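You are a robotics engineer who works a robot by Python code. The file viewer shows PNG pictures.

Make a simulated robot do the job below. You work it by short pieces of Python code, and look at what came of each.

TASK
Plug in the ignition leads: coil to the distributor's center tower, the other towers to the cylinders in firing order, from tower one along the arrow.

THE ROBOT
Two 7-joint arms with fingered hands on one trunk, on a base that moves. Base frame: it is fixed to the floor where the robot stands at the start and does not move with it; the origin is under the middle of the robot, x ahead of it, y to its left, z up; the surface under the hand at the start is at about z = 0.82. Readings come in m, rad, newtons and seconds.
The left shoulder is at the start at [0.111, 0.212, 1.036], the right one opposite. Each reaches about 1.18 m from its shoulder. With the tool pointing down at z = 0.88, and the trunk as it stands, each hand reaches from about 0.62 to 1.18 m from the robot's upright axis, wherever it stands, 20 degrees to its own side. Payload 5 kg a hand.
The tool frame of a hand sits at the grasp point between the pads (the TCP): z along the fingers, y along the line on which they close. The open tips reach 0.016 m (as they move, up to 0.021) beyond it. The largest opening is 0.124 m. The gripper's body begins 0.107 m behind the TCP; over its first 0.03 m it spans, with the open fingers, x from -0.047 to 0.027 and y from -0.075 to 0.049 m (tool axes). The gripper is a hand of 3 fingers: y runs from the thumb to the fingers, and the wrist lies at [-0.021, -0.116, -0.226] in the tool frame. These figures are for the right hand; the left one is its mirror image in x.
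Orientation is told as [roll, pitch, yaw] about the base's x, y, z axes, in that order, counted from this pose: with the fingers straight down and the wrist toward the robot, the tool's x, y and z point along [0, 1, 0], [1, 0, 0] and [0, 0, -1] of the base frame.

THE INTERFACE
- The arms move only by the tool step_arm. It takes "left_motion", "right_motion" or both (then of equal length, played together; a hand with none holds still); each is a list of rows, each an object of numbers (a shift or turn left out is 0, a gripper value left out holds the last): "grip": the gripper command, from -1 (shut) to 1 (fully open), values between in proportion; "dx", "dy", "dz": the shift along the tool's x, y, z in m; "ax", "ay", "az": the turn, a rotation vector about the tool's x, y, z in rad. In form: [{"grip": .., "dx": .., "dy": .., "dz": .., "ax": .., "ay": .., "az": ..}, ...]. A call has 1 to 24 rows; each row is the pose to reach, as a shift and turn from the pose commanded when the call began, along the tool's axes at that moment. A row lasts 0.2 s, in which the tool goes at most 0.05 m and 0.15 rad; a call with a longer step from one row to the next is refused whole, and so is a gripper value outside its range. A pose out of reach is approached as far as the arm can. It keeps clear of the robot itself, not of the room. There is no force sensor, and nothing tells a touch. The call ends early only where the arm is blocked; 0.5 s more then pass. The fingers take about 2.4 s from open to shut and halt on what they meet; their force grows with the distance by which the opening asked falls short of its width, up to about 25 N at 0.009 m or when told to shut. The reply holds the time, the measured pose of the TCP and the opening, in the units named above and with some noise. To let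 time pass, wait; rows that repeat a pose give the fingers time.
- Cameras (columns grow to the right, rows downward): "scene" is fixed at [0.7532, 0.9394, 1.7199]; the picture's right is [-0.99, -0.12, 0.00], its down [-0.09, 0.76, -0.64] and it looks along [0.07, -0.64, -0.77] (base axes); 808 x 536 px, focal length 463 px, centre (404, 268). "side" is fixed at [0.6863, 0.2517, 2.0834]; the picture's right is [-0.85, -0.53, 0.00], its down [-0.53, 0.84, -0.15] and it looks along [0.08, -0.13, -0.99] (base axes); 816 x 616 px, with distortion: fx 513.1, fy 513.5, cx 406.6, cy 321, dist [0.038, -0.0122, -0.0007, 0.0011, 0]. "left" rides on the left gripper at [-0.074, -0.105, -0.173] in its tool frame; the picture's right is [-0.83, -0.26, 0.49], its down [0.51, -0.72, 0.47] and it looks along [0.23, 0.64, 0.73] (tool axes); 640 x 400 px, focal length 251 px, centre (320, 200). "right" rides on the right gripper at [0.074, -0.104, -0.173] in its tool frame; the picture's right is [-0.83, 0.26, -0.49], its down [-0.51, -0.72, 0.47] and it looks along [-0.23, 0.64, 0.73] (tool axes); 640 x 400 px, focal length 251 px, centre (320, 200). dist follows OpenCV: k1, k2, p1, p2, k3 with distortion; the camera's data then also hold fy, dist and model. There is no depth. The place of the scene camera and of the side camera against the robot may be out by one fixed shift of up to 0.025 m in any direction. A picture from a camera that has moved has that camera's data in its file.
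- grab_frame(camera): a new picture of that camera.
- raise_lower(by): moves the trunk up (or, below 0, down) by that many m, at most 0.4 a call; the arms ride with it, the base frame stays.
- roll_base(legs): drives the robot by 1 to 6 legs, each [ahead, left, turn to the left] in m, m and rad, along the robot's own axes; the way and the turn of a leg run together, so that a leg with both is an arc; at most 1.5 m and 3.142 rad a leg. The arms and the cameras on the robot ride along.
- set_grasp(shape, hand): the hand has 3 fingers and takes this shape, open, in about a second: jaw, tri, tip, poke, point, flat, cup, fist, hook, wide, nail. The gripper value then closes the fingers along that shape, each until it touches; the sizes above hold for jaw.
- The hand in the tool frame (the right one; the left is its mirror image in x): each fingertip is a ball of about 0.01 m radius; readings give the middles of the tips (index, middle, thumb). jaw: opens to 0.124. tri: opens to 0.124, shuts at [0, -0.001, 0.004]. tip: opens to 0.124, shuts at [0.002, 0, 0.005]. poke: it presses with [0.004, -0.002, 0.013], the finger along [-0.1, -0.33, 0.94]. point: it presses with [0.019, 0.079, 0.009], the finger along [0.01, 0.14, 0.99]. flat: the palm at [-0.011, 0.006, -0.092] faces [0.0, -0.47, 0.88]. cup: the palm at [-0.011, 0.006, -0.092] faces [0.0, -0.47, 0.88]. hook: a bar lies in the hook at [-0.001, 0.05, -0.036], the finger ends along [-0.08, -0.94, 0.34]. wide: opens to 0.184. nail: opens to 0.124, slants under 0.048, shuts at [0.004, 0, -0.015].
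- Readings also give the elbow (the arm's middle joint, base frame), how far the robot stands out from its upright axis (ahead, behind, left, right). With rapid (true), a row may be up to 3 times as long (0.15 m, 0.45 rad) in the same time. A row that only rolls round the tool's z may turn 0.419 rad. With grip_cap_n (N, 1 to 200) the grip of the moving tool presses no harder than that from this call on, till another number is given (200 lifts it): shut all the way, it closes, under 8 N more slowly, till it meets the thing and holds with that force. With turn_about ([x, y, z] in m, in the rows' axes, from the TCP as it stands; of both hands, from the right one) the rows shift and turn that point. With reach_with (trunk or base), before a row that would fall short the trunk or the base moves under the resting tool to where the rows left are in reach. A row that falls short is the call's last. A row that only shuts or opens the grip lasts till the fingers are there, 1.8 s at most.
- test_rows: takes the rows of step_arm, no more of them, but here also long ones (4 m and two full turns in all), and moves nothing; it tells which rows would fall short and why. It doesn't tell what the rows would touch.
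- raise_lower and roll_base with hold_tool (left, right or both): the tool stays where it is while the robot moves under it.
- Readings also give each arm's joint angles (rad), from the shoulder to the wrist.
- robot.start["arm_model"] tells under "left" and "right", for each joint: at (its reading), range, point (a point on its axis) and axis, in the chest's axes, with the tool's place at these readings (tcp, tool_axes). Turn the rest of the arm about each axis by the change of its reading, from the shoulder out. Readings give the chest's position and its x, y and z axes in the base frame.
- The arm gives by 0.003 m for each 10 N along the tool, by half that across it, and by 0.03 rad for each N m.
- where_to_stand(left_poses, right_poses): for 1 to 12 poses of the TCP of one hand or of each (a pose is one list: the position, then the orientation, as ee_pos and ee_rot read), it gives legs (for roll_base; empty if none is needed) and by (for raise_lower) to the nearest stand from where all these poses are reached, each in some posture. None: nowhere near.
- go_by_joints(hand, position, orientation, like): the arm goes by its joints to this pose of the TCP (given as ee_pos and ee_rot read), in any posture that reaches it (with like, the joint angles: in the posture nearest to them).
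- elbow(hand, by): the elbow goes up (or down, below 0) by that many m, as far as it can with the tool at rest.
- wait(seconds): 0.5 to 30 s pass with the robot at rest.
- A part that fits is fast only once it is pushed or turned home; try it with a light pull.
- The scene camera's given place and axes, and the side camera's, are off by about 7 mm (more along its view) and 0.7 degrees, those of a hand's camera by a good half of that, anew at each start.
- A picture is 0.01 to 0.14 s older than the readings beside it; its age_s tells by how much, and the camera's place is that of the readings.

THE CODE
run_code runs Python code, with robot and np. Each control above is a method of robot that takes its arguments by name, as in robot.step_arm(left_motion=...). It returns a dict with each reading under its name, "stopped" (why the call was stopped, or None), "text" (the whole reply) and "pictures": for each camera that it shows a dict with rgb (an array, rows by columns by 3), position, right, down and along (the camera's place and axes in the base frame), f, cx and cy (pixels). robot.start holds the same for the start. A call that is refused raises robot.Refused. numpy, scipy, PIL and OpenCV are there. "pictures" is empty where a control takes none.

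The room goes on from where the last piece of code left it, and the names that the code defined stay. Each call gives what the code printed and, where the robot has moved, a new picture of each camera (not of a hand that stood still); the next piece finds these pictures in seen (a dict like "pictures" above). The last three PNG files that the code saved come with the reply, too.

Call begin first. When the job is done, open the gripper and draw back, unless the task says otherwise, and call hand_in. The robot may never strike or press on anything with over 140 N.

Request:
begin()

```text
The code runs in /workdir/runs/start0.
time: 0.0
left_ee_pos: [0.5993, 0.473, 1.2033]
left_ee_rot: [0.0, 0.0, 0.003]
left_finger_gap: 0.1233
left_shape: jaw
left_fingertips: [[-0.0083, 0.0714, 0.0038], [0.0159, 0.0707, 0.0052], [-0.0005, -0.0718, 0.002]]
left_joint angles: [2.203, 1.208, -0.517, 1.848, 1.445, -2.011, 0.489]
left_elbow: [0.2986, 0.6527, 1.0599]
right_ee_pos: [0.6613, -0.2079, 1.1105]
right_ee_rot: [0.0, -0.003, 0.0]
right_finger_gap: 0.1237
right_shape: jaw
right_fingertips: [[0.0094, 0.071, 0.0045], [-0.0163, 0.0714, 0.0053], [0.0002, -0.0722, 0.0027]]
right_joint angles: [2.19, 0.831, -0.742, 2.079, -1.866, 2.007, -2.152]
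right_elbow: [0.4491, -0.5494, 1.0395]
trunk travel left (down, up): [-0.225, 0.338]
robot x, y, heading: [0.002, -0.0, 0.003]
stands out: [0.757, 0.302, 0.743, 0.643]
chest position: [0.0947, -0.0006, 1.0482]
chest axes: [[0.7808, 0.0, -0.6248], [0.0, 1.0, 0.0], [0.6248, 0.0, 0.7808]]
at 0 s; pictures: scene, right, left, side
```

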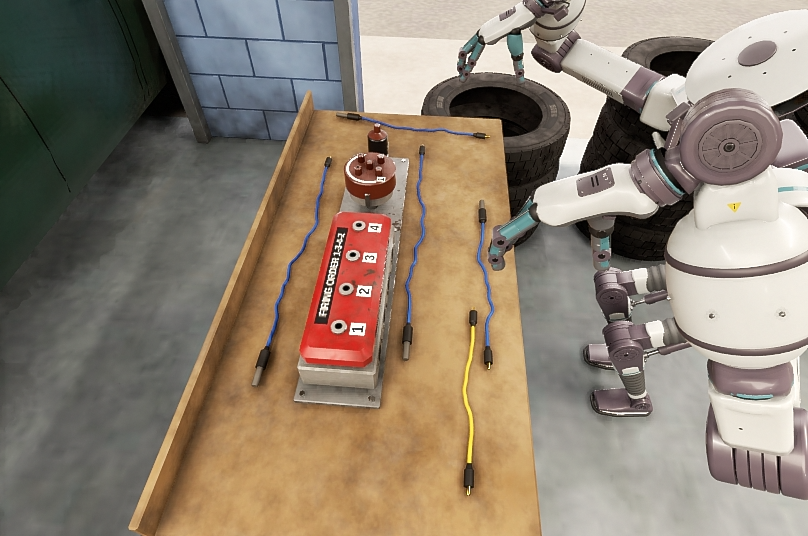

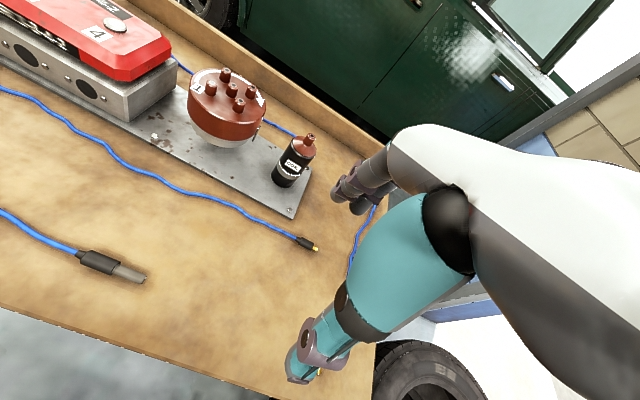

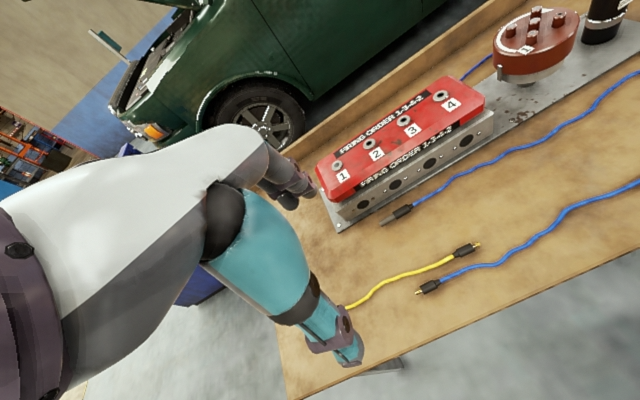

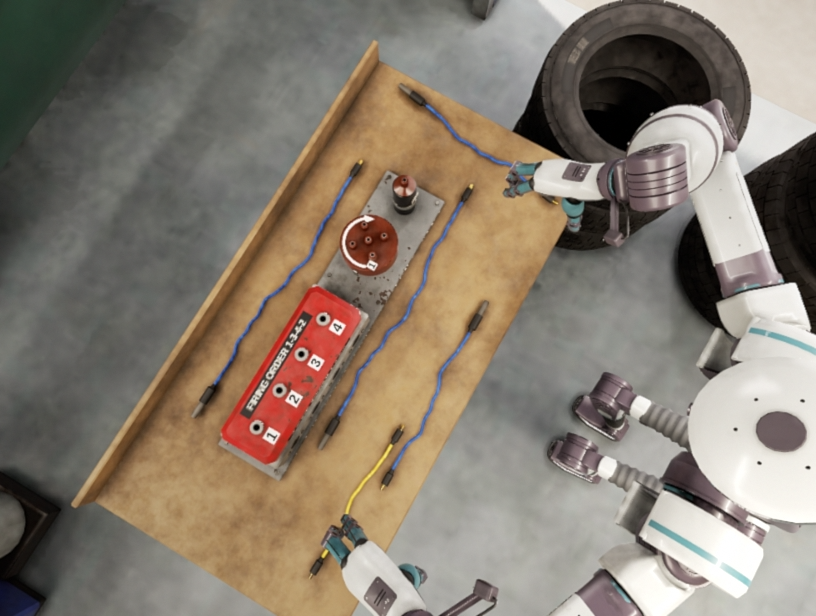

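```python
import cv2, json
from PIL import Image
print(robot.start.keys())
P=robot.start['pictures']
for k,v in P.items():
    print(k,{a:(b if a!='rgb' else b.shape) for a,b in v.items()})
def crop(pic,x0,y0,x1,y1,s,name):
    im=pic['rgb'][y0:y1,x0:x1]
    im=cv2.resize(im,None,fx=s,fy=s,interpolation=cv2.INTER_CUBIC)
    Image.fromarray(im).save(name)
crop(P['side'],310,150,490,310,6,'a.png')
crop(P['scene'],310,100,450,240,7,'b.png')
crop(P['right'],150,40,350,270,5,'c.png')
print(robot.start['arm_model'])
```

```text
dict_keys(['stopped', 'text', 'time', 'left_ee_pos', 'left_ee_rot', 'left_finger_gap', 'left_shape', 'left_fingertips', 'left_joint angles', 'left_elbow', 'right_ee_pos', 'right_ee_rot', 'right_finger_gap', 'right_shape', 'right_fingertips', 'right_joint angles', 'right_elbow', 'trunk travel left (down, up)', 'robot x, y, heading', 'stands out', 'chest position', 'chest axes', 'pictures', 'arm_model'])
scene {'position': array([0.7532, 0.9394, 1.7199]), 'right': array([-0.9934, -0.1151,  0.    ]), 'down': array([-0.0882,  0.7617, -0.6419]), 'along': array([ 0.0739, -0.6377, -0.7668]), 'f': 462.7, 'cx': 404.0, 'cy': 268.0, 'age_s': 0.104, 'rgb': (536, 808, 3)}
right {'position': array([ 0.5567, -0.1341,  1.2841]), 'right': array([ 0.262 , -0.8305,  0.4915]), 'down': array([-0.7215, -0.5067, -0.4718]), 'along': array([ 0.6408, -0.2311, -0.732 ]), 'f': 251.1, 'cx': 320.0, 'cy': 200.0, 'age_s': 0.091, 'rgb': (400, 640, 3)}
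left {'position': array([0.4943, 0.4002, 1.3773]), 'right': array([-0.2642, -0.8298, -0.4916]), 'down': array([-0.7218,  0.5081, -0.47  ]), 'along': array([ 0.6398,  0.2307, -0.7331]), 'f': 251.1, 'cx': 320.0, 'cy': 200.0, 'age_s': 0.085, 'rgb': (400, 640, 3)}
side {'position': array([0.6863, 0.2517, 2.0834]), 'right': array([-0.846 , -0.5332,  0.    ]), 'down': array([-0.5268,  0.8359, -0.1545]), 'along': array([ 0.0824, -0.1307, -0.988 ]), 'f': 513.1, 'cx': 406.6, 'cy': 321.0, 'fy': 513.5, 'dist': array([ 0.038 , -0.0122, -0.0007,  0.0011,  0.    ]), 'model': 'radial', 'age_s': 0.077, 'rgb': (616, 816, 3)}
{'left': {'at': [2.20173, 1.20777, -0.51592, 1.84865, 1.44496, -2.0101, 0.48887], 'range': [[-1.15192, 2.96706], [-0.40143, 2.56563], [-2.56563, 2.56563], [0.03491, 2.51327], [-2.86234, 2.86234], [-2.00713, 2.00713], [-3.00197, 3.00197]], 'point': [[0.02, 0.1279, 0.0], [0.02, 0.2117, 0.0], [0.0611, 0.3459, 0.0301], [0.1521, 0.6527, 0.1352], [0.1304, 0.6232, 0.2763], [0.0661, 0.4956, 0.5405], [0.1194, 0.4956, 0.5268]], 'axis': [[0.0, -1.0, 0.0], [-0.59, 0.0, 0.8074], [-0.2867, -0.9348, -0.2095], [0.9476, -0.3089, 0.0814], [0.214, 0.4249, -0.8796], [-0.1162, -0.883, -0.4548], [-0.9688, 0.0, 0.2477]], 'slides': [False, False, False, False, False, False, False], 'tcp': [0.2974, 0.4743, 0.4367], 'tool_axes': [[-0.0001, 1.0, -0.0003], [0.7809, 0.0003, 0.6247], [0.6247, -0.0001, -0.7809]]}, 'right': {'at': [2.19039, 0.83008, -0.74176, 2.07939, -1.86576, 2.00713, -2.15199], 'range': [[-1.15192, 2.96706], [-0.40143, 2.56563], [-2.56563, 2.56563], [0.03491, 2.51327], [-2.86234, 2.86234], [-2.00713, 2.00713], [-3.00197, 3.00197]], 'point': [[0.02, -0.128, 0.0], [0.02, -0.2117, 0.0], [0.0988, -0.3176, 0.0562], [0.282, -0.5484, 0.2194], [0.2583, -0.4565, 0.3301], [0.1722, -0.2291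, 0.5062], [0.2255, -0.2291, 0.4926]], 'axis': [[0.0, -1.0, 0.0], [0.5807, 0.0, -0.8141], [0.5494, -0.738, 0.3919], [-0.8353, -0.4975, 0.2341], [-0.2869, 0.7575, 0.5864], [-0.206, 0.549, -0.81], [0.9691, 0.0, -0.2465]], 'slides': [False, False, False, False, False, False, False], 'tcp': [0.4036, -0.2077, 0.4027], 'tool_axes': [[0.0, 1.0, -0.0001], [0.7801, 0.0001, 0.6256], [0.6256, -0.0001, -0.7801]]}}
at 0 s; pictures: a.png, b.png, c.png
```

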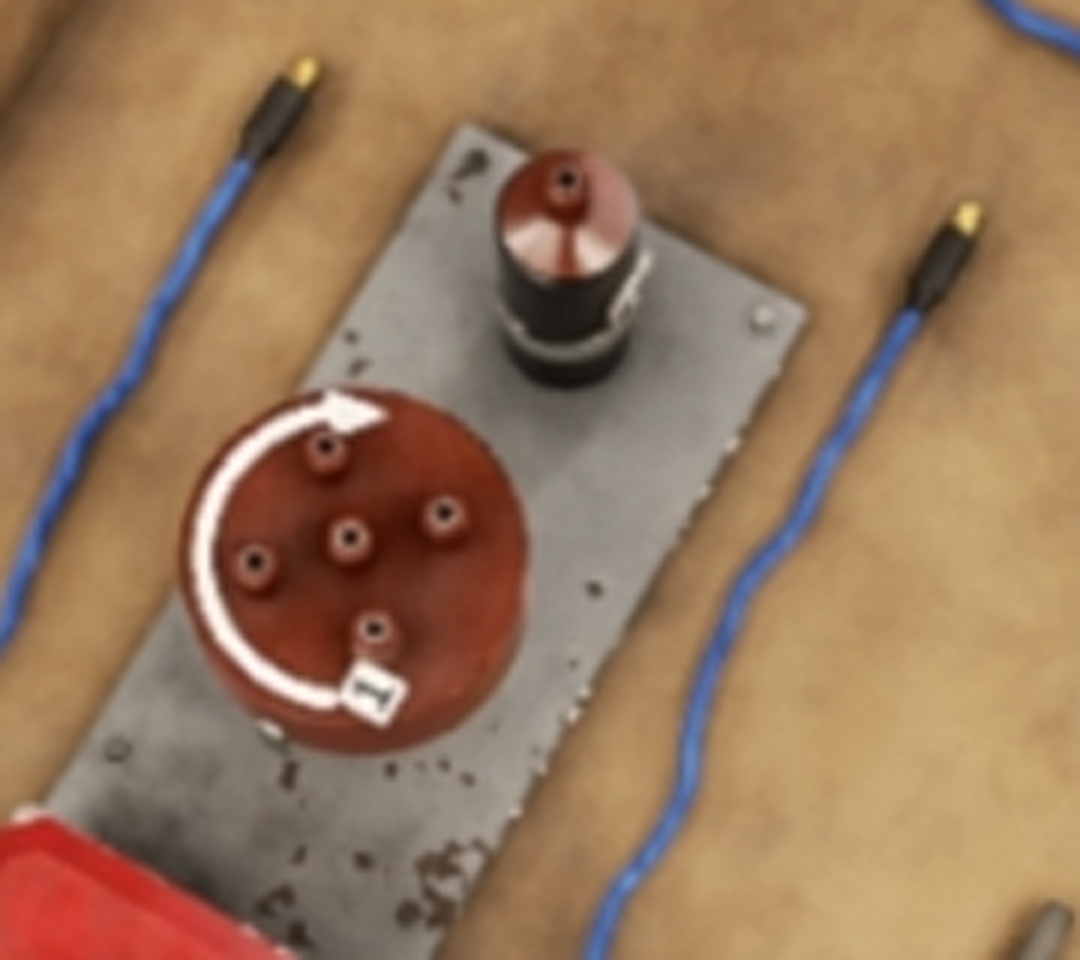

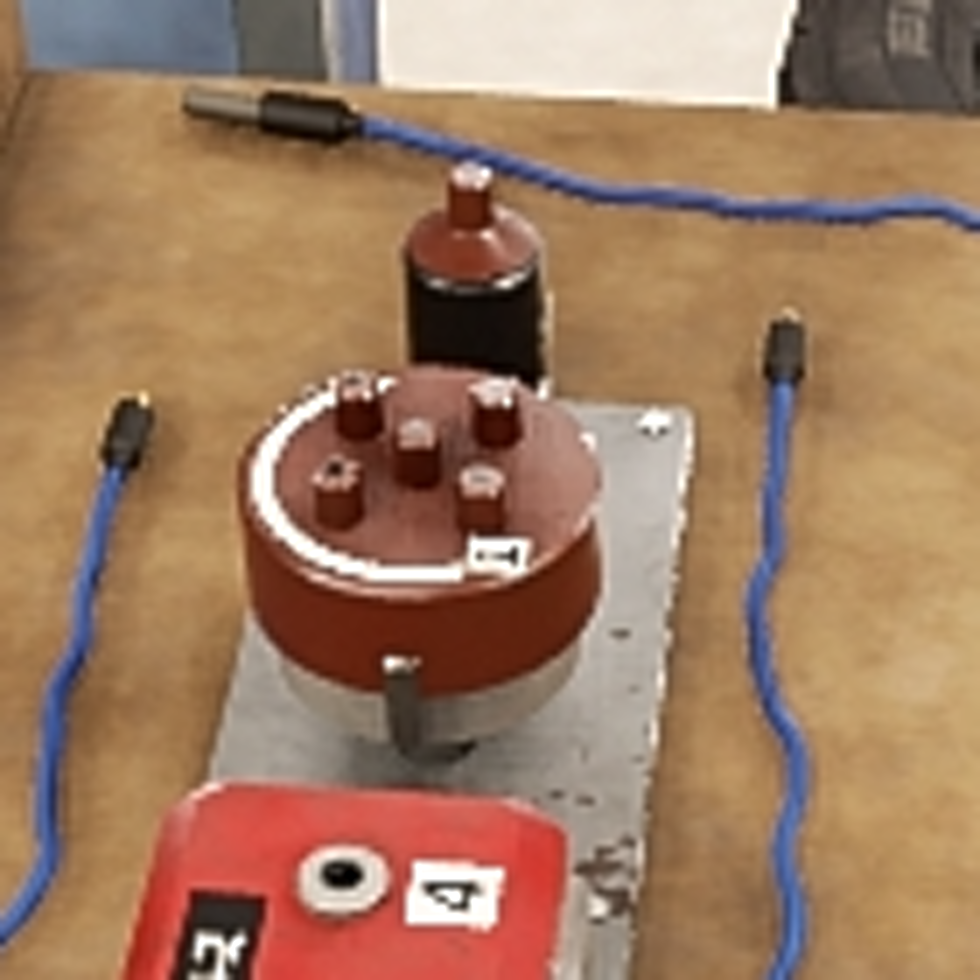

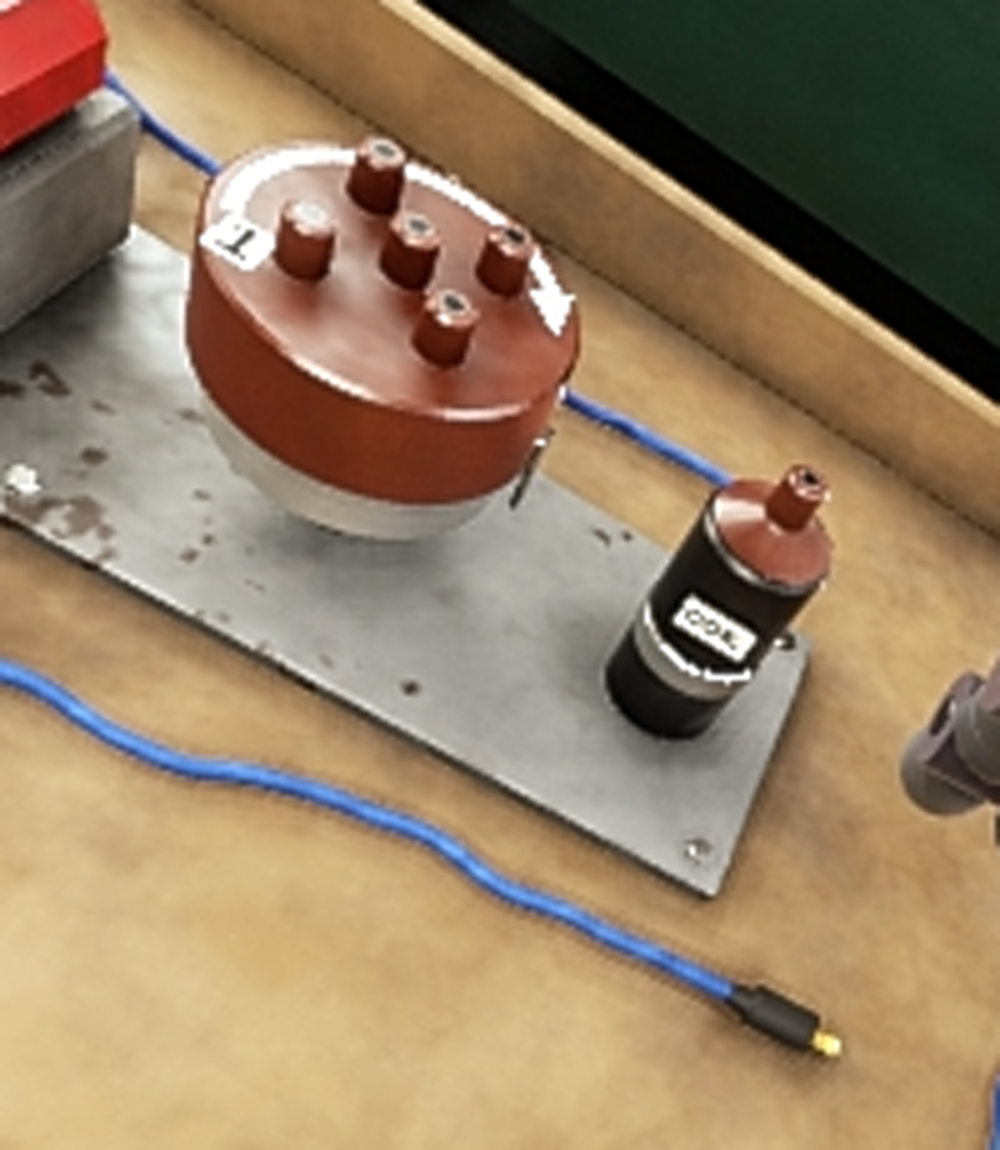

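```python
crop(P['side'],180,270,420,500,5,'a.png')
crop(P['scene'],240,190,520,510,4,'b.png')
crop(P['left'],300,60,520,320,5,'c.png')
```

```text
at 0 s; pictures: a.png, b.png, c.png
```

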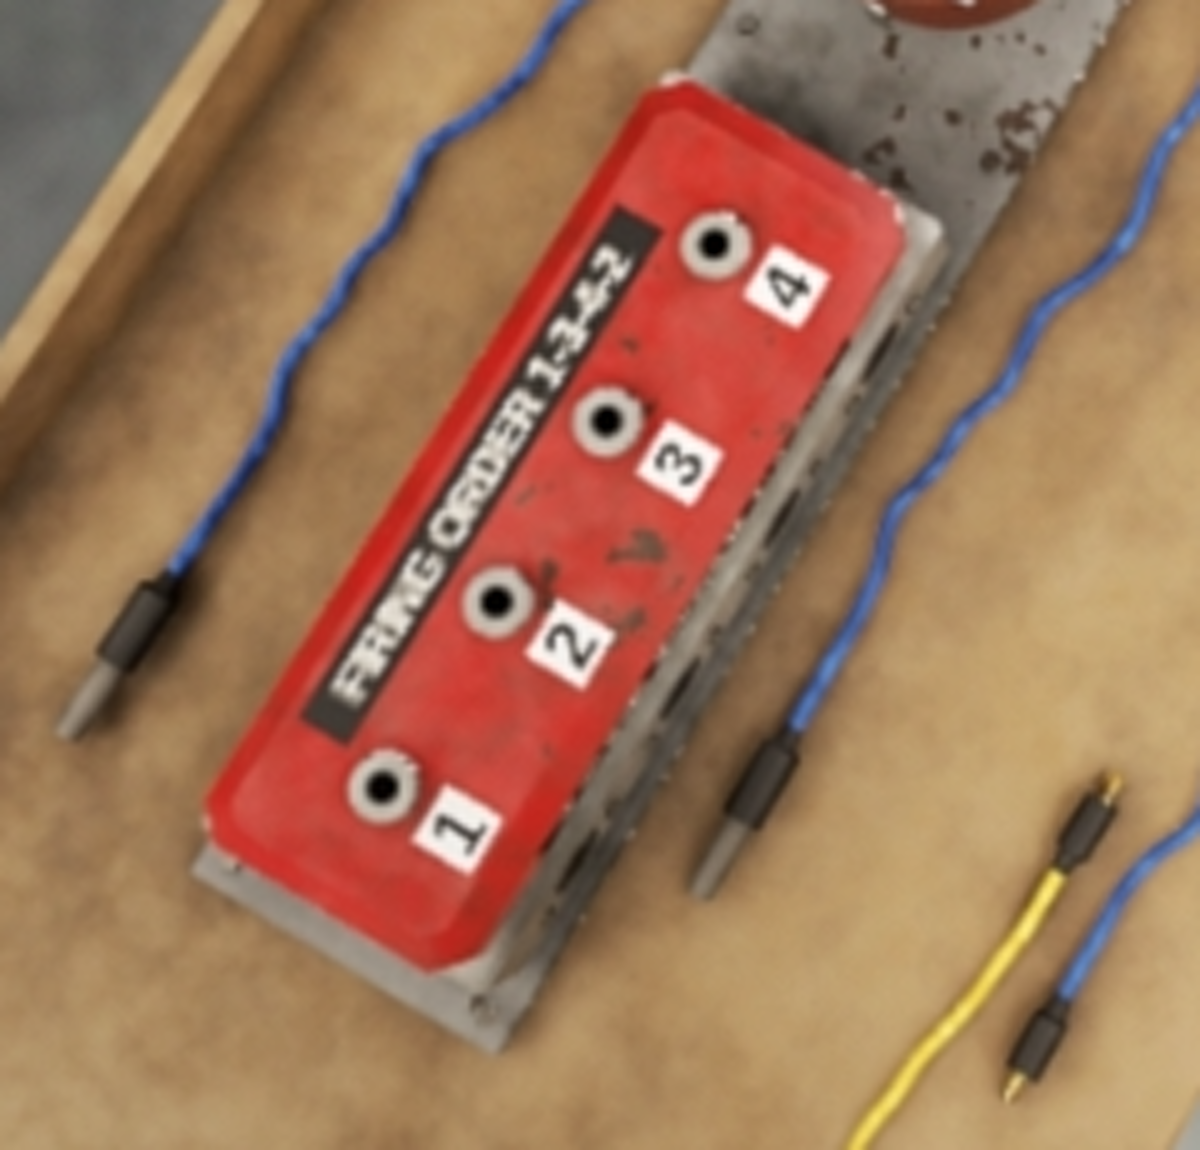

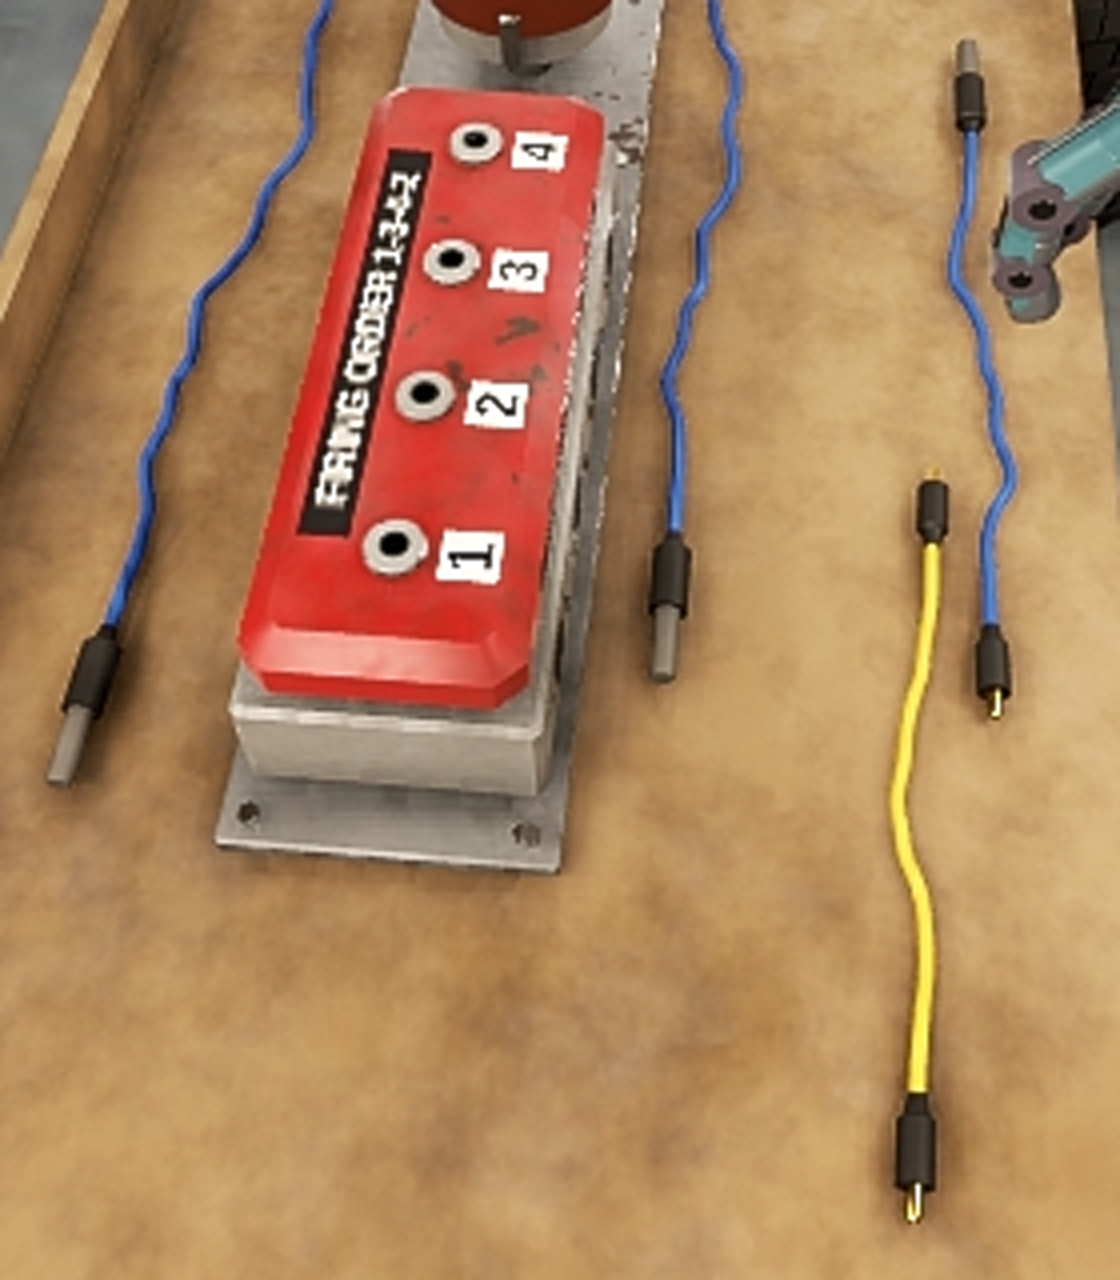

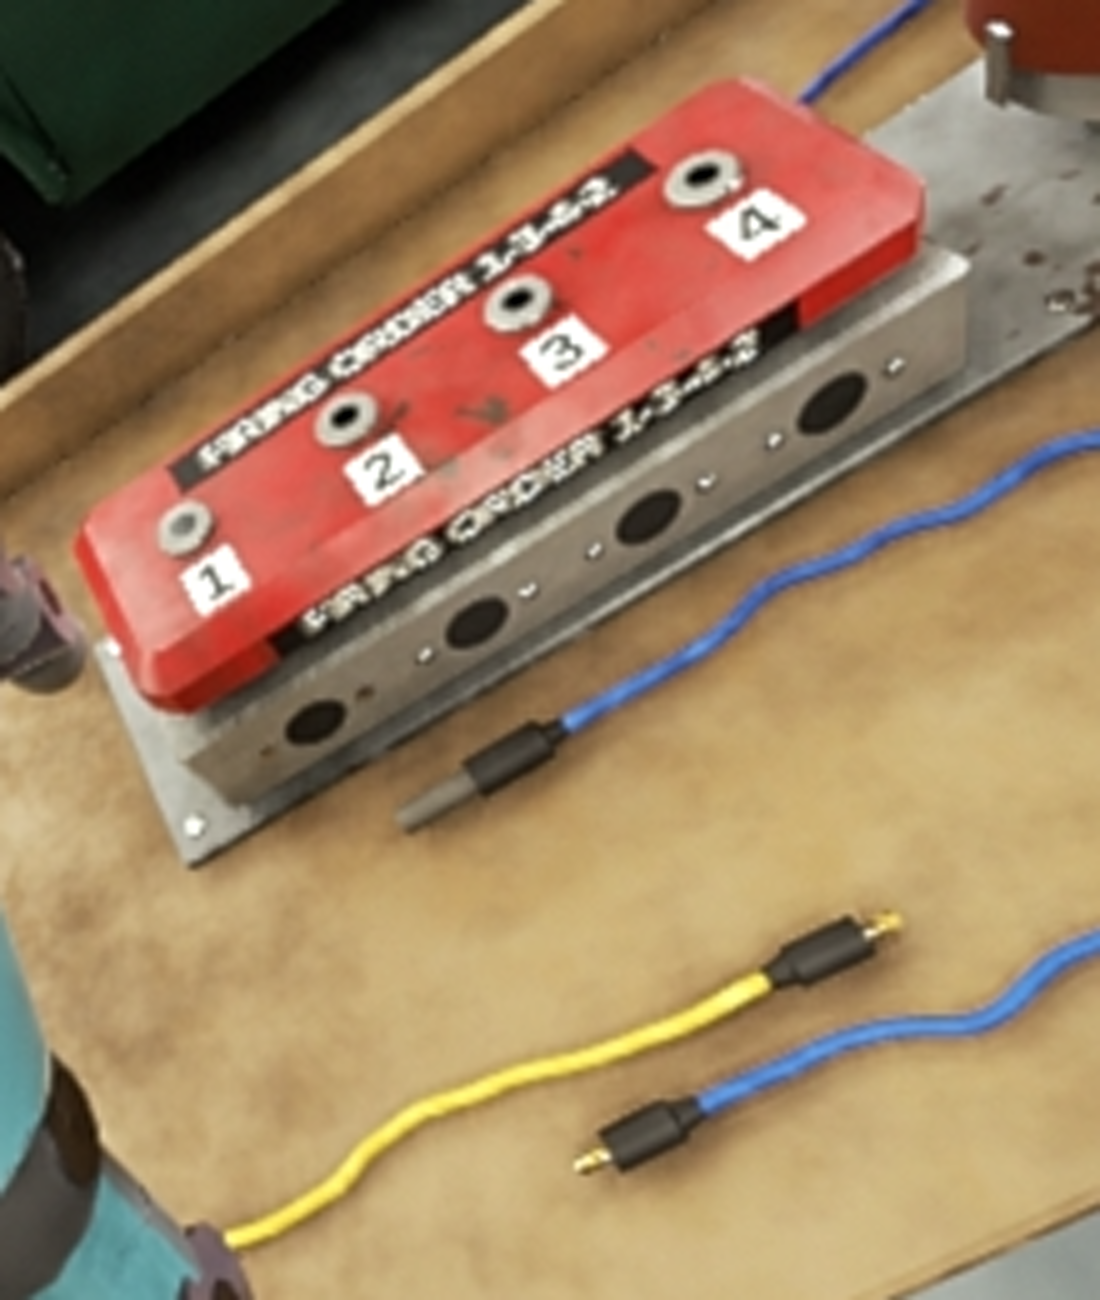

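```python
from scipy.spatial.transform import Rotation as Rot
from scipy.optimize import least_squares
np.set_printoptions(precision=4,suppress=True,linewidth=160)
def camR(c):
    R=np.array([c['right'],c['down'],c['along']],float).T
    U,_,Vt=np.linalg.svd(R); return U@Vt
def ray(c,uv):
    u,v=uv
    if 'dist' in c and c.get('dist') is not None:
        K=np.array([[c['f'],0,c['cx']],[0,c['fy'],c['cy']],[0,0,1]])
        p=cv2.undistortPoints(np.array([[[u,v]]],float),K,np.array(c['dist']))[0,0]
    else: p=np.array([(u-c['cx'])/c['f'],(v-c['cy'])/c['f']])
    d=camR(c)@np.array([p[0],p[1],1.]); return np.array(c['position'],float),d/np.linalg.norm(d)
def proj(c,X):
    X=np.atleast_2d(X); q=(X-c['position'])@camR(c)
    x=q[:,0]/q[:,2]; y=q[:,1]/q[:,2]
    if 'dist' in c and c.get('dist') is not None:
        k1,k2,p1,p2,k3=c['dist']; r2=x*x+y*y; k=1+k1*r2+k2*r2**2+k3*r2**3
        x,y=x*k+2*p1*x*y+p2*(r2+2*x*x), y*k+p1*(r2+2*y*y)+2*p2*x*y
        out=np.c_[c['f']*x+c['cx'],c['fy']*y+c['cy']]
    else: out=np.c_[c['f']*x+c['cx'],c['f']*y+c['cy']]
    return out[0] if len(out)==1 else out
def onz(c,uv,z):
    o,d=ray(c,uv); return o+d*(z-o[2])/d[2]
def tri(obs):
    A=np.zeros((3,3));b=np.zeros(3)
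    for c,uv in obs:
        o,d=ray(c,uv);M=np.eye(3)-np.outer(d,d);A+=M;b+=M@o
    X=np.linalg.solve(A,b)
    return X,[np.round(proj(c,X)-uv,1) for c,uv in obs]
def un(x0,y0,s): return lambda u,v:(x0+(u+.5)/s-.5,y0+(v+.5)/s-.5)
sa=un(310,150,6); sc=un(310,100,7); rr=un(150,40,5)
sa2=un(180,270,5); sc2=un(240,190,4); ll=un(300,60,5)
pts={'T1':[('side',sa(374,628)),('scene',sc(481,480)),('right',rr(309,214))],
'T2':[('side',sa(255,561)),('scene',sc(337,470)),('right',rr(383,151))],
'T3':[('side',sa(326,446)),('scene',sc(357,384)),('right',rr(513,238))],
'T4':[('side',sa(444,512)),('scene',sc(495,393)),('right',rr(453,303))],
'TC':[('side',sa(350,537)),('scene',sc(417,433)),('right',rr(417,227))],
'CO':[('side',sa(567,180)),('scene',sc(471,175)),('right',rr(808,480))],
'C1':[('side',sa2(381,787)),('scene',sc2(393,543)),('left',ll(184,524))],
'C2':[('side',sa2(496,601)),('scene',sc2(424,392)),('left',ll(345,415))],
'C3':[('side',sa2(606,421)),('scene',sc2(451,258)),('left',ll(517,299))],
'C4':[('side',sa2(714,244)),('scene',sc2(476,139)),('left',ll(702,175))],
'Ya':[('side',sa2(1114,778)),('scene',sc2(934,470)),('left',ll(897,918))],
'Bp':[('side',sa2(1010,1098)),('scene',sc2(997,715)),('left',ll(578,1166))],
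'Bb':[('side',sa2(700,892)),('scene',sc2(662,678)),('left',ll(402,822))],
}
for k,o in pts.items():
    print(k,*tri([(P[c],np.array(uv)) for c,uv in o]))
    print('    ',tri([(P[c],np.array(uv)) for c,uv in o[:2]])[0],tri([(P[c],np.array(uv)) for c,uv in o[::2]])[0])
# top-down ortho picture
def ortho(c,z,x0,x1,y0,y1,res):
    xs=np.arange(x1,x0,-res); ys=np.arange(y1,y0,-res)
    Y,X=np.meshgrid(ys,xs)
    uv=proj(c,np.c_[X.ravel(),Y.ravel(),np.full(X.size,z)]).reshape(X.shape+(2,)).astype(np.float32)
    return cv2.remap(c['rgb'],uv[...,0],uv[...,1],cv2.INTER_CUBIC)
im=ortho(P['side'],0.82,0.45,1.25,-0.55,0.8,0.001)
im=im.copy()
for x in np.arange(0.5,1.25,0.1):
    r=int((1.25-x)*1000); cv2.line(im,(0,r),(1350,r),(255,255,255),1); cv2.putText(im,f'{x:.1f}',(0,r),0,0.5,(255,255,0),1)
for y in np.arange(-0.5,0.8,0.1):
    r=int((0.8-y)*1000); cv2.line(im,(r,0),(r,800),(255,255,255),1); cv2.putText(im,f'{y:.1f}',(r,15),0,0.5,(255,255,0),1)
Image.fromarray(im).save('a.png')
```

```text
T1 [0.922  0.0184 0.9857] [array([ 0.8, -1. ]), array([1.2, 2.3]), array([ 1.7, -2.8])]
     [0.9218 0.0234 0.9963] [0.9234 0.0201 0.978 ]
T2 [0.9736 0.02   0.986 ] [array([ 0.6, -1.3]), array([1.4, 2.6]), array([ 1.5, -2.8])]
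     [0.9726 0.0257 0.9977] [0.975  0.0218 0.9781]
T3 [ 0.9756 -0.0314  0.9853] [array([ 0.7, -1.4]), array([1.3, 2.6]), array([ 1.5, -2.8])]
     [ 0.9744 -0.0248  0.9976] [ 0.9773 -0.0301  0.977 ]
T4 [ 0.9245 -0.0329  0.9855] [array([ 0.7, -1.2]), array([1.2, 2.3]), array([ 1.5, -2.6])]
     [ 0.9241 -0.0271  0.9963] [ 0.9259 -0.0317  0.9778]
TC [ 0.9491 -0.0065  0.9849] [array([ 0.6, -1.3]), array([1.3, 2.4]), array([ 1.5, -2.7])]
     [ 0.9484 -0.0008  0.996 ] [ 0.9504 -0.0051  0.9773]
CO [ 0.9544 -0.1681  0.986 ] [array([ 1.2, -1.7]), array([1.1, 2.8]), array([ 1.4, -3. ])]
     [ 0.953  -0.1576  1.0011] [ 0.9576 -0.1685  0.9751]
C1 [0.9339 0.4661 0.9564] [array([ 0.1, -2.2]), array([1.9, 1. ]), array([-1.4, -0.1])]
     [0.9332 0.4688 0.9633] [0.9309 0.4664 0.9573]
C2 [0.9363 0.3752 0.9581] [array([ 0.1, -1.8]), array([1.8, 1.2]), array([-1.3, -0.5])]
     [0.9359 0.3779 0.9648] [0.9336 0.3759 0.958 ]
C3 [0.9389 0.2851 0.9599] [array([ 0.3, -1.6]), array([1.8, 1.6]), array([-1.4, -1. ])]
     [0.9387 0.2881 0.9677] [0.9369 0.286  0.958 ]
C4 [0.9415 0.1947 0.961 ] [array([ 0.5, -1.3]), array([1.6, 1.8]), array([-1.3, -1.5])]
     [0.9414 0.1982 0.9697] [0.9405 0.1955 0.9573]
Ya [0.6641 0.3023 0.8338] [array([ 0.8, -0.6]), array([0.3, 0. ]), array([-1.6, -0.1])]
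     [0.665  0.3044 0.8369] [0.6635 0.3024 0.8354]
Bp [0.6289 0.4538 0.8308] [array([-0.2, -0.5]), array([-0.4, -0.6]), array([-0.3,  1.3])]
     [0.6279 0.4547 0.83  ] [0.6282 0.4519 0.8418]
Bb [0.8053 0.4522 0.8286] [array([-0.2, -1.3]), array([ 0.9, -0. ]), array([-0.9,  0.5])]
     [0.805  0.454  0.8309] [0.8022 0.4513 0.835 ]
at 0 s; pictures: a.png
```

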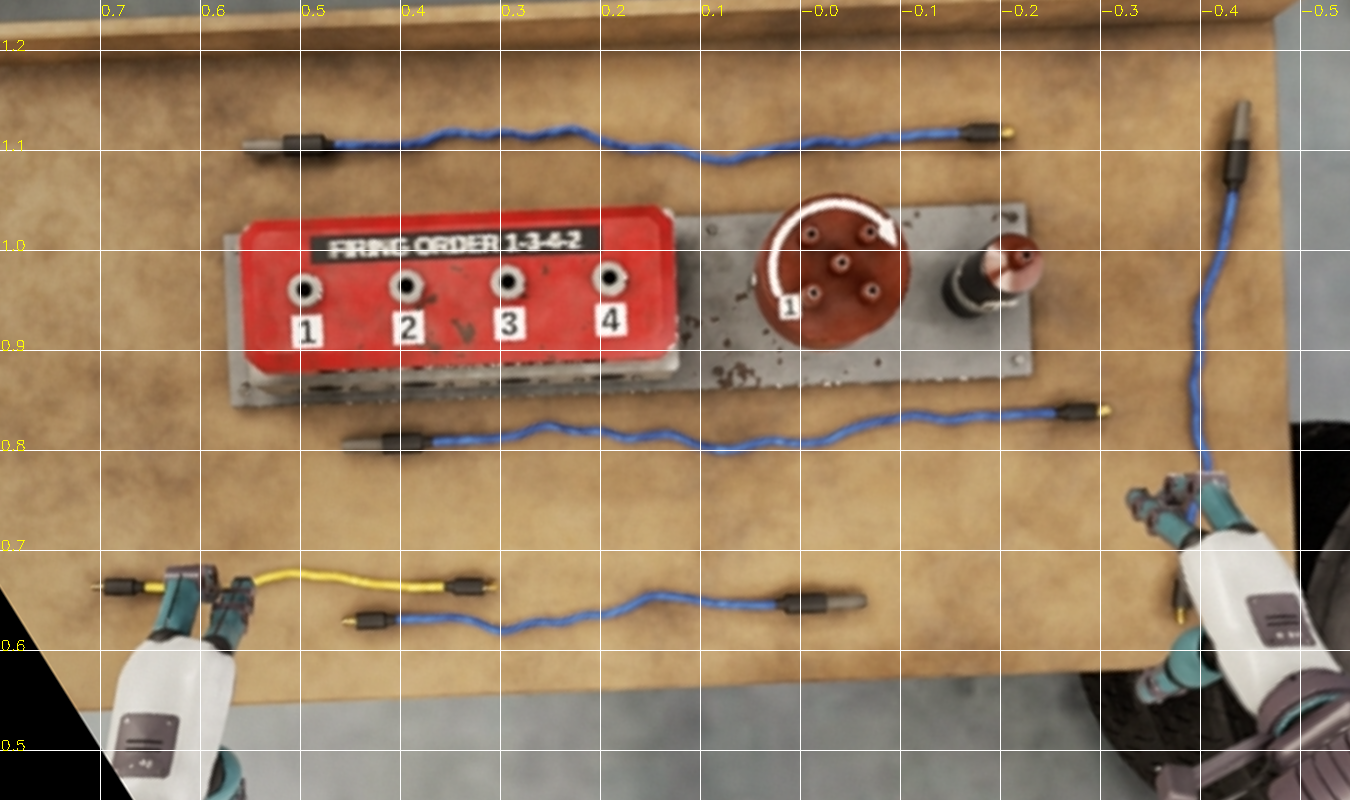

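```python
import time
R0=np.array([[0,1,0],[1,0,0],[0,0,-1.]]).T
def e2R(e): return Rot.from_euler('xyz',e).as_matrix()@R0
def R2e(R): return Rot.from_matrix(R@R0.T).as_euler('xyz')
AM=robot.start['arm_model']
S=dict(robot.start)
def upd(r):
    for k,v in r.items():
        if k not in('pictures',): S[k]=v
    return r
def pose(h): return np.array(S[h+'_ee_pos'],float),e2R(S[h+'_ee_rot'])
def fk(h,q,chest=None,full=False):
    m=AM[h]; R=np.eye(3); t=np.zeros(3); pts=[]
    for i in range(7):
        a=np.array(m['axis'][i]);a=a/np.linalg.norm(a);p=np.array(m['point'][i])
        pts.append(R@p+t)
        Ri=Rot.from_rotvec(a*(q[i]-m['at'][i])).as_matrix()
        t=R@(p-Ri@p)+t; R=R@Ri
    cp,cR=chest if chest is not None else (np.array(S['chest position']),np.array(S['chest axes']).T)
    p=cp+cR@(R@np.array(m['tcp'])+t); Rt=cR@R@np.array(m['tool_axes']).T
    if full: return p,Rt,[cp+cR@x for x in pts]
    return p,Rt
for h in('left','right'):
    print(fk(h,S[h+'_joint angles'],full=True),pose(h))
def ik(h,p,R,q0=None,chest=None):
    rg=np.array(AM[h]['range']); q0=np.array(S[h+'_joint angles'] if q0 is None else q0)
    q0=np.clip(q0,rg[:,0]+1e-3,rg[:,1]-1e-3)
    def f(q):
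        a,b=fk(h,q,chest); return np.r_[(a-p)*10,Rot.from_matrix(b@R.T).as_rotvec()*3,(q-q0)*0.01]
    s=least_squares(f,q0,bounds=(rg[:,0],rg[:,1]),max_nfev=80)
    return s.x,np.linalg.norm(s.fun[:3])/10,np.linalg.norm(s.fun[3:6])/3
r=robot.test_rows(right_motion=[{'dy':0.15,'dz':0.1}])
print(r)
```

```text
(array([0.5996, 0.474 , 1.2035]), array([[-0.0011,  1.    , -0.0009],
       [ 1.    ,  0.0012,  0.    ],
       [-0.    , -0.0009, -1.    ]]), [array([0.1103, 0.1273, 1.0357]), array([0.1103, 0.2111, 1.0357]), array([0.1612, 0.3453, 1.0336]), array([0.2978, 0.6521, 1.059 ]), array([0.3691, 0.6227, 1.1827]), array([0.484 , 0.4952, 1.4292]), array([0.517 , 0.4952, 1.3852])]) (array([0.5993, 0.473 , 1.2033]), array([[-0.003,  1.   ,  0.   ],
       [ 1.   ,  0.003,  0.   ],
       [ 0.   ,  0.   , -1.   ]]))
(array([ 0.6616, -0.2089,  1.1102]), array([[ 0.0012,  1.    ,  0.0006],
       [ 1.    , -0.0012, -0.0001],
       [-0.    ,  0.0006, -1.    ]]), [array([ 0.1103, -0.1286,  1.0357]), array([ 0.1103, -0.2123,  1.0357]), array([ 0.2069, -0.3183,  1.0303]), array([ 0.4517, -0.5493,  1.0432]), array([ 0.5025, -0.4575,  1.1444]), array([ 0.5457, -0.2301,  1.3357]), array([ 0.5788, -0.2302,  1.2917])]) (array([ 0.6613, -0.2079,  1.1105]), array([[ 0.   ,  1.   ,  0.003],
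       [ 1.   ,  0.   ,  0.   ],
       [ 0.   ,  0.003, -1.   ]]))
{'stopped': None, 'text': 'every row is in reach\nright fingertips at the last pose, as now bent (base frame): [[0.883, -0.199, 1.007], [0.884, -0.224, 1.006], [0.74, -0.208, 1.009]]', 'every row is in reach': '', 'right fingertips at the last pose, as now bent (base frame)': [[0.883, -0.199, 1.007], [0.884, -0.224, 1.006], [0.74, -0.208, 1.009]], 'pictures': {}}
at 0 s; pictures: scene, side
```

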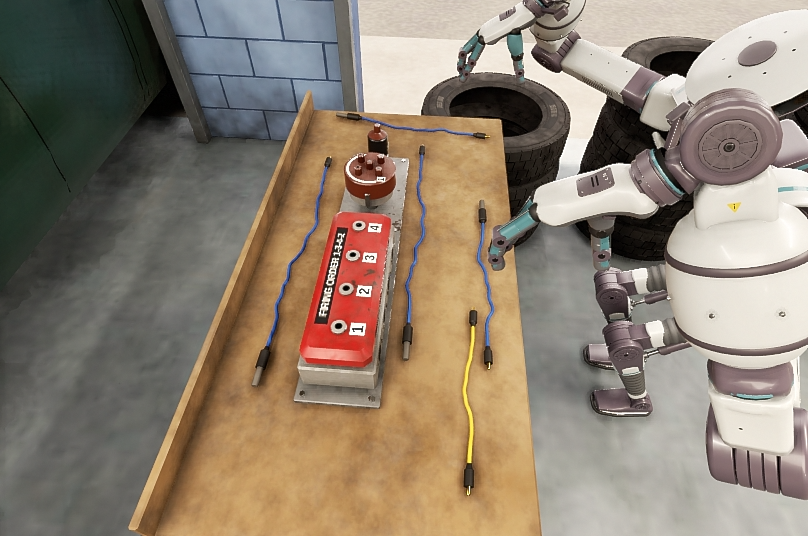

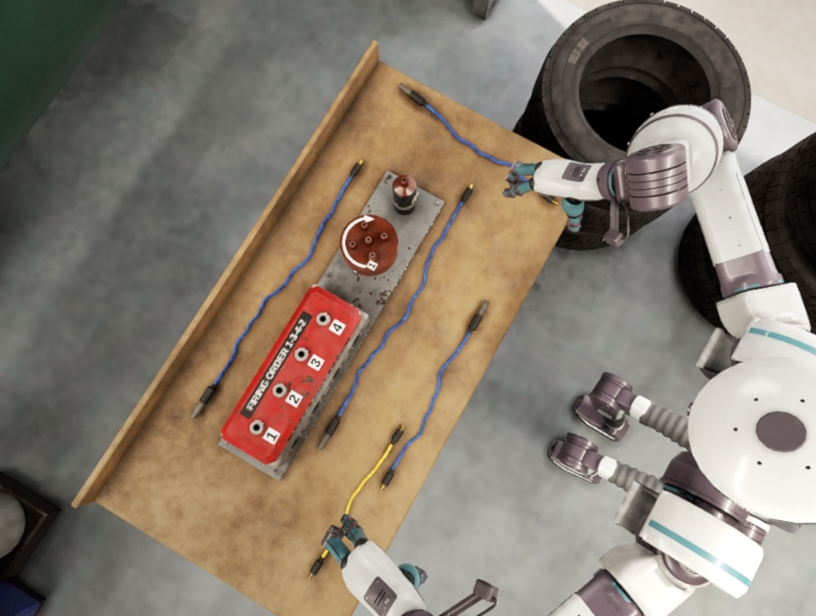

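```python
CMD={'left':(np.array([0.5995,0.4735,1.2034]),e2R([0,0,0.001])),'right':(np.array([0.6614,-0.2082,1.1104]),e2R([0,0,0]))}
GR={'left':1.0,'right':1.0}
def mkrows(h,wps,step=0.03,astep=0.1,grip=None,start=None):
    p0,Rc=CMD[h] if start is None else start
    rows=[];pp,Rp=p0,Rc
    for p,R in wps:
        rv=Rot.from_matrix(Rp.T@R).as_rotvec()
        n=int(max(1,np.ceil(np.linalg.norm(p-pp)/step-1e-6),np.ceil(np.linalg.norm(rv)/astep-1e-6)))
        for i in range(1,n+1):
            rows.append((pp+(p-pp)*i/n,Rp@Rot.from_rotvec(rv*i/n).as_matrix()))
        pp,Rp=p,R
    return rows
def rel(h,ps,grip=None):
    p0,Rc=CMD[h];out=[]
    for p,R in ps:
        d=Rc.T@(p-p0);a=Rot.from_matrix(Rc.T@R).as_rotvec()
        r=dict(dx=float(d[0]),dy=float(d[1]),dz=float(d[2]),ax=float(a[0]),ay=float(a[1]),az=float(a[2]))
        if grip is not None:r['grip']=float(grip)
        out.append(r)
    return out
def err(h):
    p,R=pose(h);return p-CMD[h][0],Rot.from_matrix(R@CMD[h][1].T).as_rotvec()
def sync(h,n=4):
    ps=[];Rs=[]
    for i in range(n):
        upd(robot.wait(seconds=0.5));p,R=pose(h);ps.append(p);Rs.append(R)
    CMD[h]=(np.mean(ps,0),Rot.from_matrix(Rs).mean().as_matrix())
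LAST={}
def path(h,wps,step=0.03,astep=0.1,grip=None,quiet=False,**kw):
    rows=mkrows(h,wps,step,astep)
    for i in range(0,len(rows),22):
        ch=rows[i:i+22]
        r=upd(robot.step_arm(**{h+'_motion':rel(h,ch,grip)},**kw))
        LAST.update(r['pictures'])
        CMD[h]=ch[-1]
        if grip is not None:GR[h]=grip
        if r['stopped']:
            print('STOPPED',r['stopped']);print(r['text']);CMD[h]=pose(h);return False
    e=err(h)
    if not quiet:print(h,'at',pose(h)[0],'err mm',np.round(e[0]*1000,1),'rad',np.round(e[1],3),'gap',S[h+'_finger_gap'],'q',S[h+'_joint angles'])
    return True
def go(h,p=None,R=None,**kw):
    return path(h,[(CMD[h][0] if p is None else np.array(p,float),CMD[h][1] if R is None else R)],**kw)
def by(h,d,**kw): return go(h,CMD[h][0]+np.array(d,float),**kw)
def grip(h,g,n=1,**kw):
    r=upd(robot.step_arm(**{h+'_motion':[{'grip':float(g)}]*n},**kw));LAST.update(r['pictures']);GR[h]=g
    print(h,'gap',S[h+'_finger_gap'],S[h+'_fingertips'],r['stopped']);return r
def test(h,wps):
    rows=mkrows(h,wps,0.1,0.3)
    if len(rows)>24: rows=mkrows(h,wps,0.3,0.8)
    r=robot.test_rows(**{h+'_motion':rel(h,rows)});print(r['text'])
def save(im,name): Image.fromarray(np.ascontiguousarray(im)).save(name)
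ims=[]
for sh in('tri','nail','jaw'):
    r=upd(robot.set_grasp(shape=sh,hand='right'));print(sh,S['right_fingertips'])
    grip('right',-0.4,2)
    r=grip('right',-0.72,2); ims.append(r['pictures']['right']['rgb'])
    grip('right',-1,2)
save(np.vstack([cv2.resize(i[100:400,170:640],None,fx=1.6,fy=1.6) for i in ims]),'a.png')
print(r['text'])
```

```text
tri [[0.012, 0.0708, 0.0036], [-0.0117, 0.0721, 0.005], [0.0002, -0.0722, 0.0027]]
right gap 0.0381 [[0.0119, 0.0281, 0.0054], [-0.0121, 0.0289, 0.0054], [-0.0008, -0.0292, 0.0026]] None
right gap 0.0168 [[0.0118, 0.0179, 0.004], [-0.0122, 0.0163, 0.0047], [0.0002, -0.0177, 0.003]] None
Traceback (most recent call last):
  File "code5", line 58, in <module>
    r=grip('right',-0.72,2); ims.append(r['pictures']['right']['rgb'])
                                        ~~~~~~~~~~~~~^^^^^^^^^
KeyError: 'right'
at 5 s; pictures: scene, right, side
```

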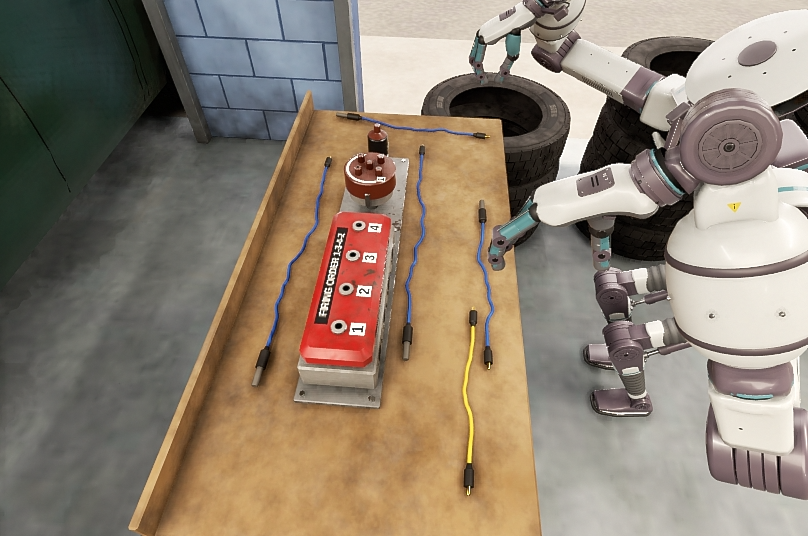

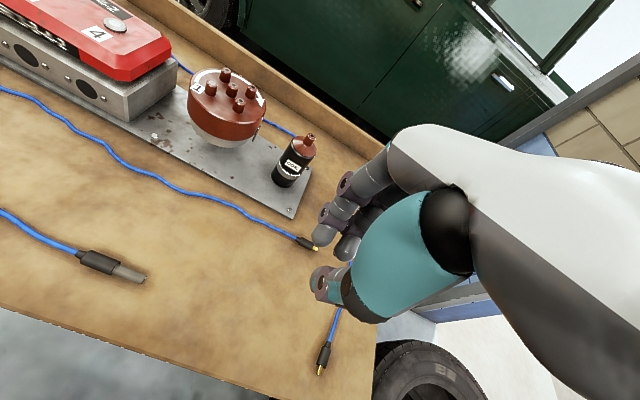

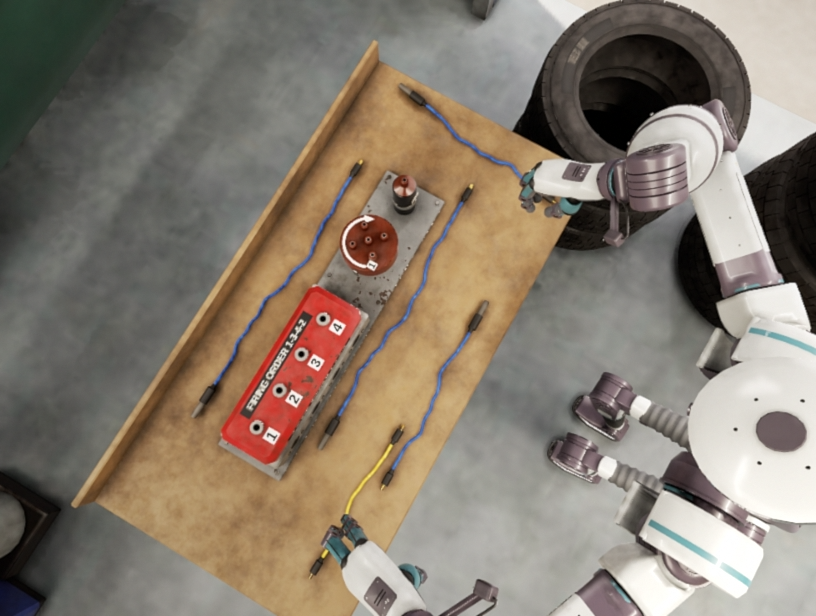

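```python
def snap(c):
    r=robot.grab_frame(camera=c);upd({k:v for k,v in r.items() if k!='text'})
    p=dict(r['pictures'][c]);p['cam']=c
    if c in('left','right'):
        p['cmd']=(CMD[c][0].copy(),CMD[c][1].copy());p['meas']=pose(c);p['q']=list(S[c+'_joint angles'])
    p['chest']=(np.array(S['chest position']),np.array(S['chest axes']).T)
    return p
r=robot.grab_frame(camera='right');print(r['text'],r.keys())
ims=[snap('right')['rgb']]
for sh in('nail','jaw'):
    r=upd(robot.set_grasp(shape=sh,hand='right'));print(sh,S['right_fingertips'])
    grip('right',-0.4,2)
    r=grip('right',-0.72,2); ims.append(snap('right')['rgb'])
    grip('right',-1,2)
save(np.hstack([cv2.resize(i[150:350,270:420],None,fx=3,fy=3,interpolation=cv2.INTER_CUBIC) for i in ims]),'a.png')
print(r['text'])
```

```text
taken dict_keys(['stopped', 'text', 'taken', 'pictures'])
nail [[0.001, 0.0696, 0.0032], [-0.0131, -0.0045, -0.0555], [-0.0002, -0.071, 0.0031]]
right gap 0.0375 [[0.0041, 0.0287, -0.0137], [-0.013, -0.0042, -0.0573], [0.0023, -0.0296, -0.0164]] None
right gap 0.0187 [[0.0053, 0.0192, -0.015], [-0.013, -0.0042, -0.0573], [0.0033, -0.0204, -0.0157]] None
right gap 0.0002 [[0.0076, 0.0048, -0.0149], [-0.0132, -0.0055, -0.0595], [0.0032, -0.009, -0.0172]] None
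jaw [[0.0072, 0.0608, 0.0067], [-0.0139, 0.067, 0.0054], [0.0005, -0.0692, 0.0033]]
right gap 0.039 [[0.0076, 0.0278, 0.0056], [-0.0154, 0.0284, 0.0043], [0.0004, -0.0282, 0.0023]] None
right gap 0.0159 [[0.0077, 0.0174, 0.0052], [-0.0148, 0.0177, 0.0052], [-0.0001, -0.018, 0.0032]] None
right gap 0.0 [[0.0094, 0.0066, 0.0051], [-0.0154, 0.003, 0.0034], [-0.0004, -0.0057, 0.0021]] None
time: 16.5
left_ee_pos: [0.5993, 0.473, 1.2033]
left_ee_rot: [0.0, 0.0, 0.003]
left_finger_gap: 0.1233
left_shape: jaw
left_fingertips: [[-0.0083, 0.0714, 0.0038], [0.0159, 0.0707, 0.0052], [-0.0005, -0.0718, 0.002]]
left_joint angles: [2.203, 1.208, -0.517, 1.848, 1.445, -2.011, 0.489]
left_elbow: [0.2986, 0.6527, 1.0599]
right_ee_pos: [0.6613, -0.2079, 1.1104]
right_ee_rot: [0.0, -0.003, 0.0]
right_finger_gap: 0.0159
right_shape: jaw
right_fingertips: [[0.0077, 0.0174, 0.0052], [-0.0148, 0.0177, 0.0052], [-0.0001, -0.018, 0.0032]]
right_joint angles: [2.19, 0.831, -0.742, 2.079, -1.866, 2.007, -2.152]
right_elbow: [0.452, -0.5466, 1.0435]
right joints allow a turn about the tool's z of: [0.873, -0.873]
trunk travel left (down, up): [-0.225, 0.338]
robot x, y, heading: [0.002, -0.0, 0.003]
stands out: [0.73, 0.302, 0.743, 0.643]
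chest position: [0.0947, -0.0006, 1.0482]
chest axes: [[0.7808, 0.0, -0.6248], [0.0, 1.0, 0.0], [0.6248, 0.0, 0.7808]]
at 18 s; pictures: scene, right, side, a.png
```

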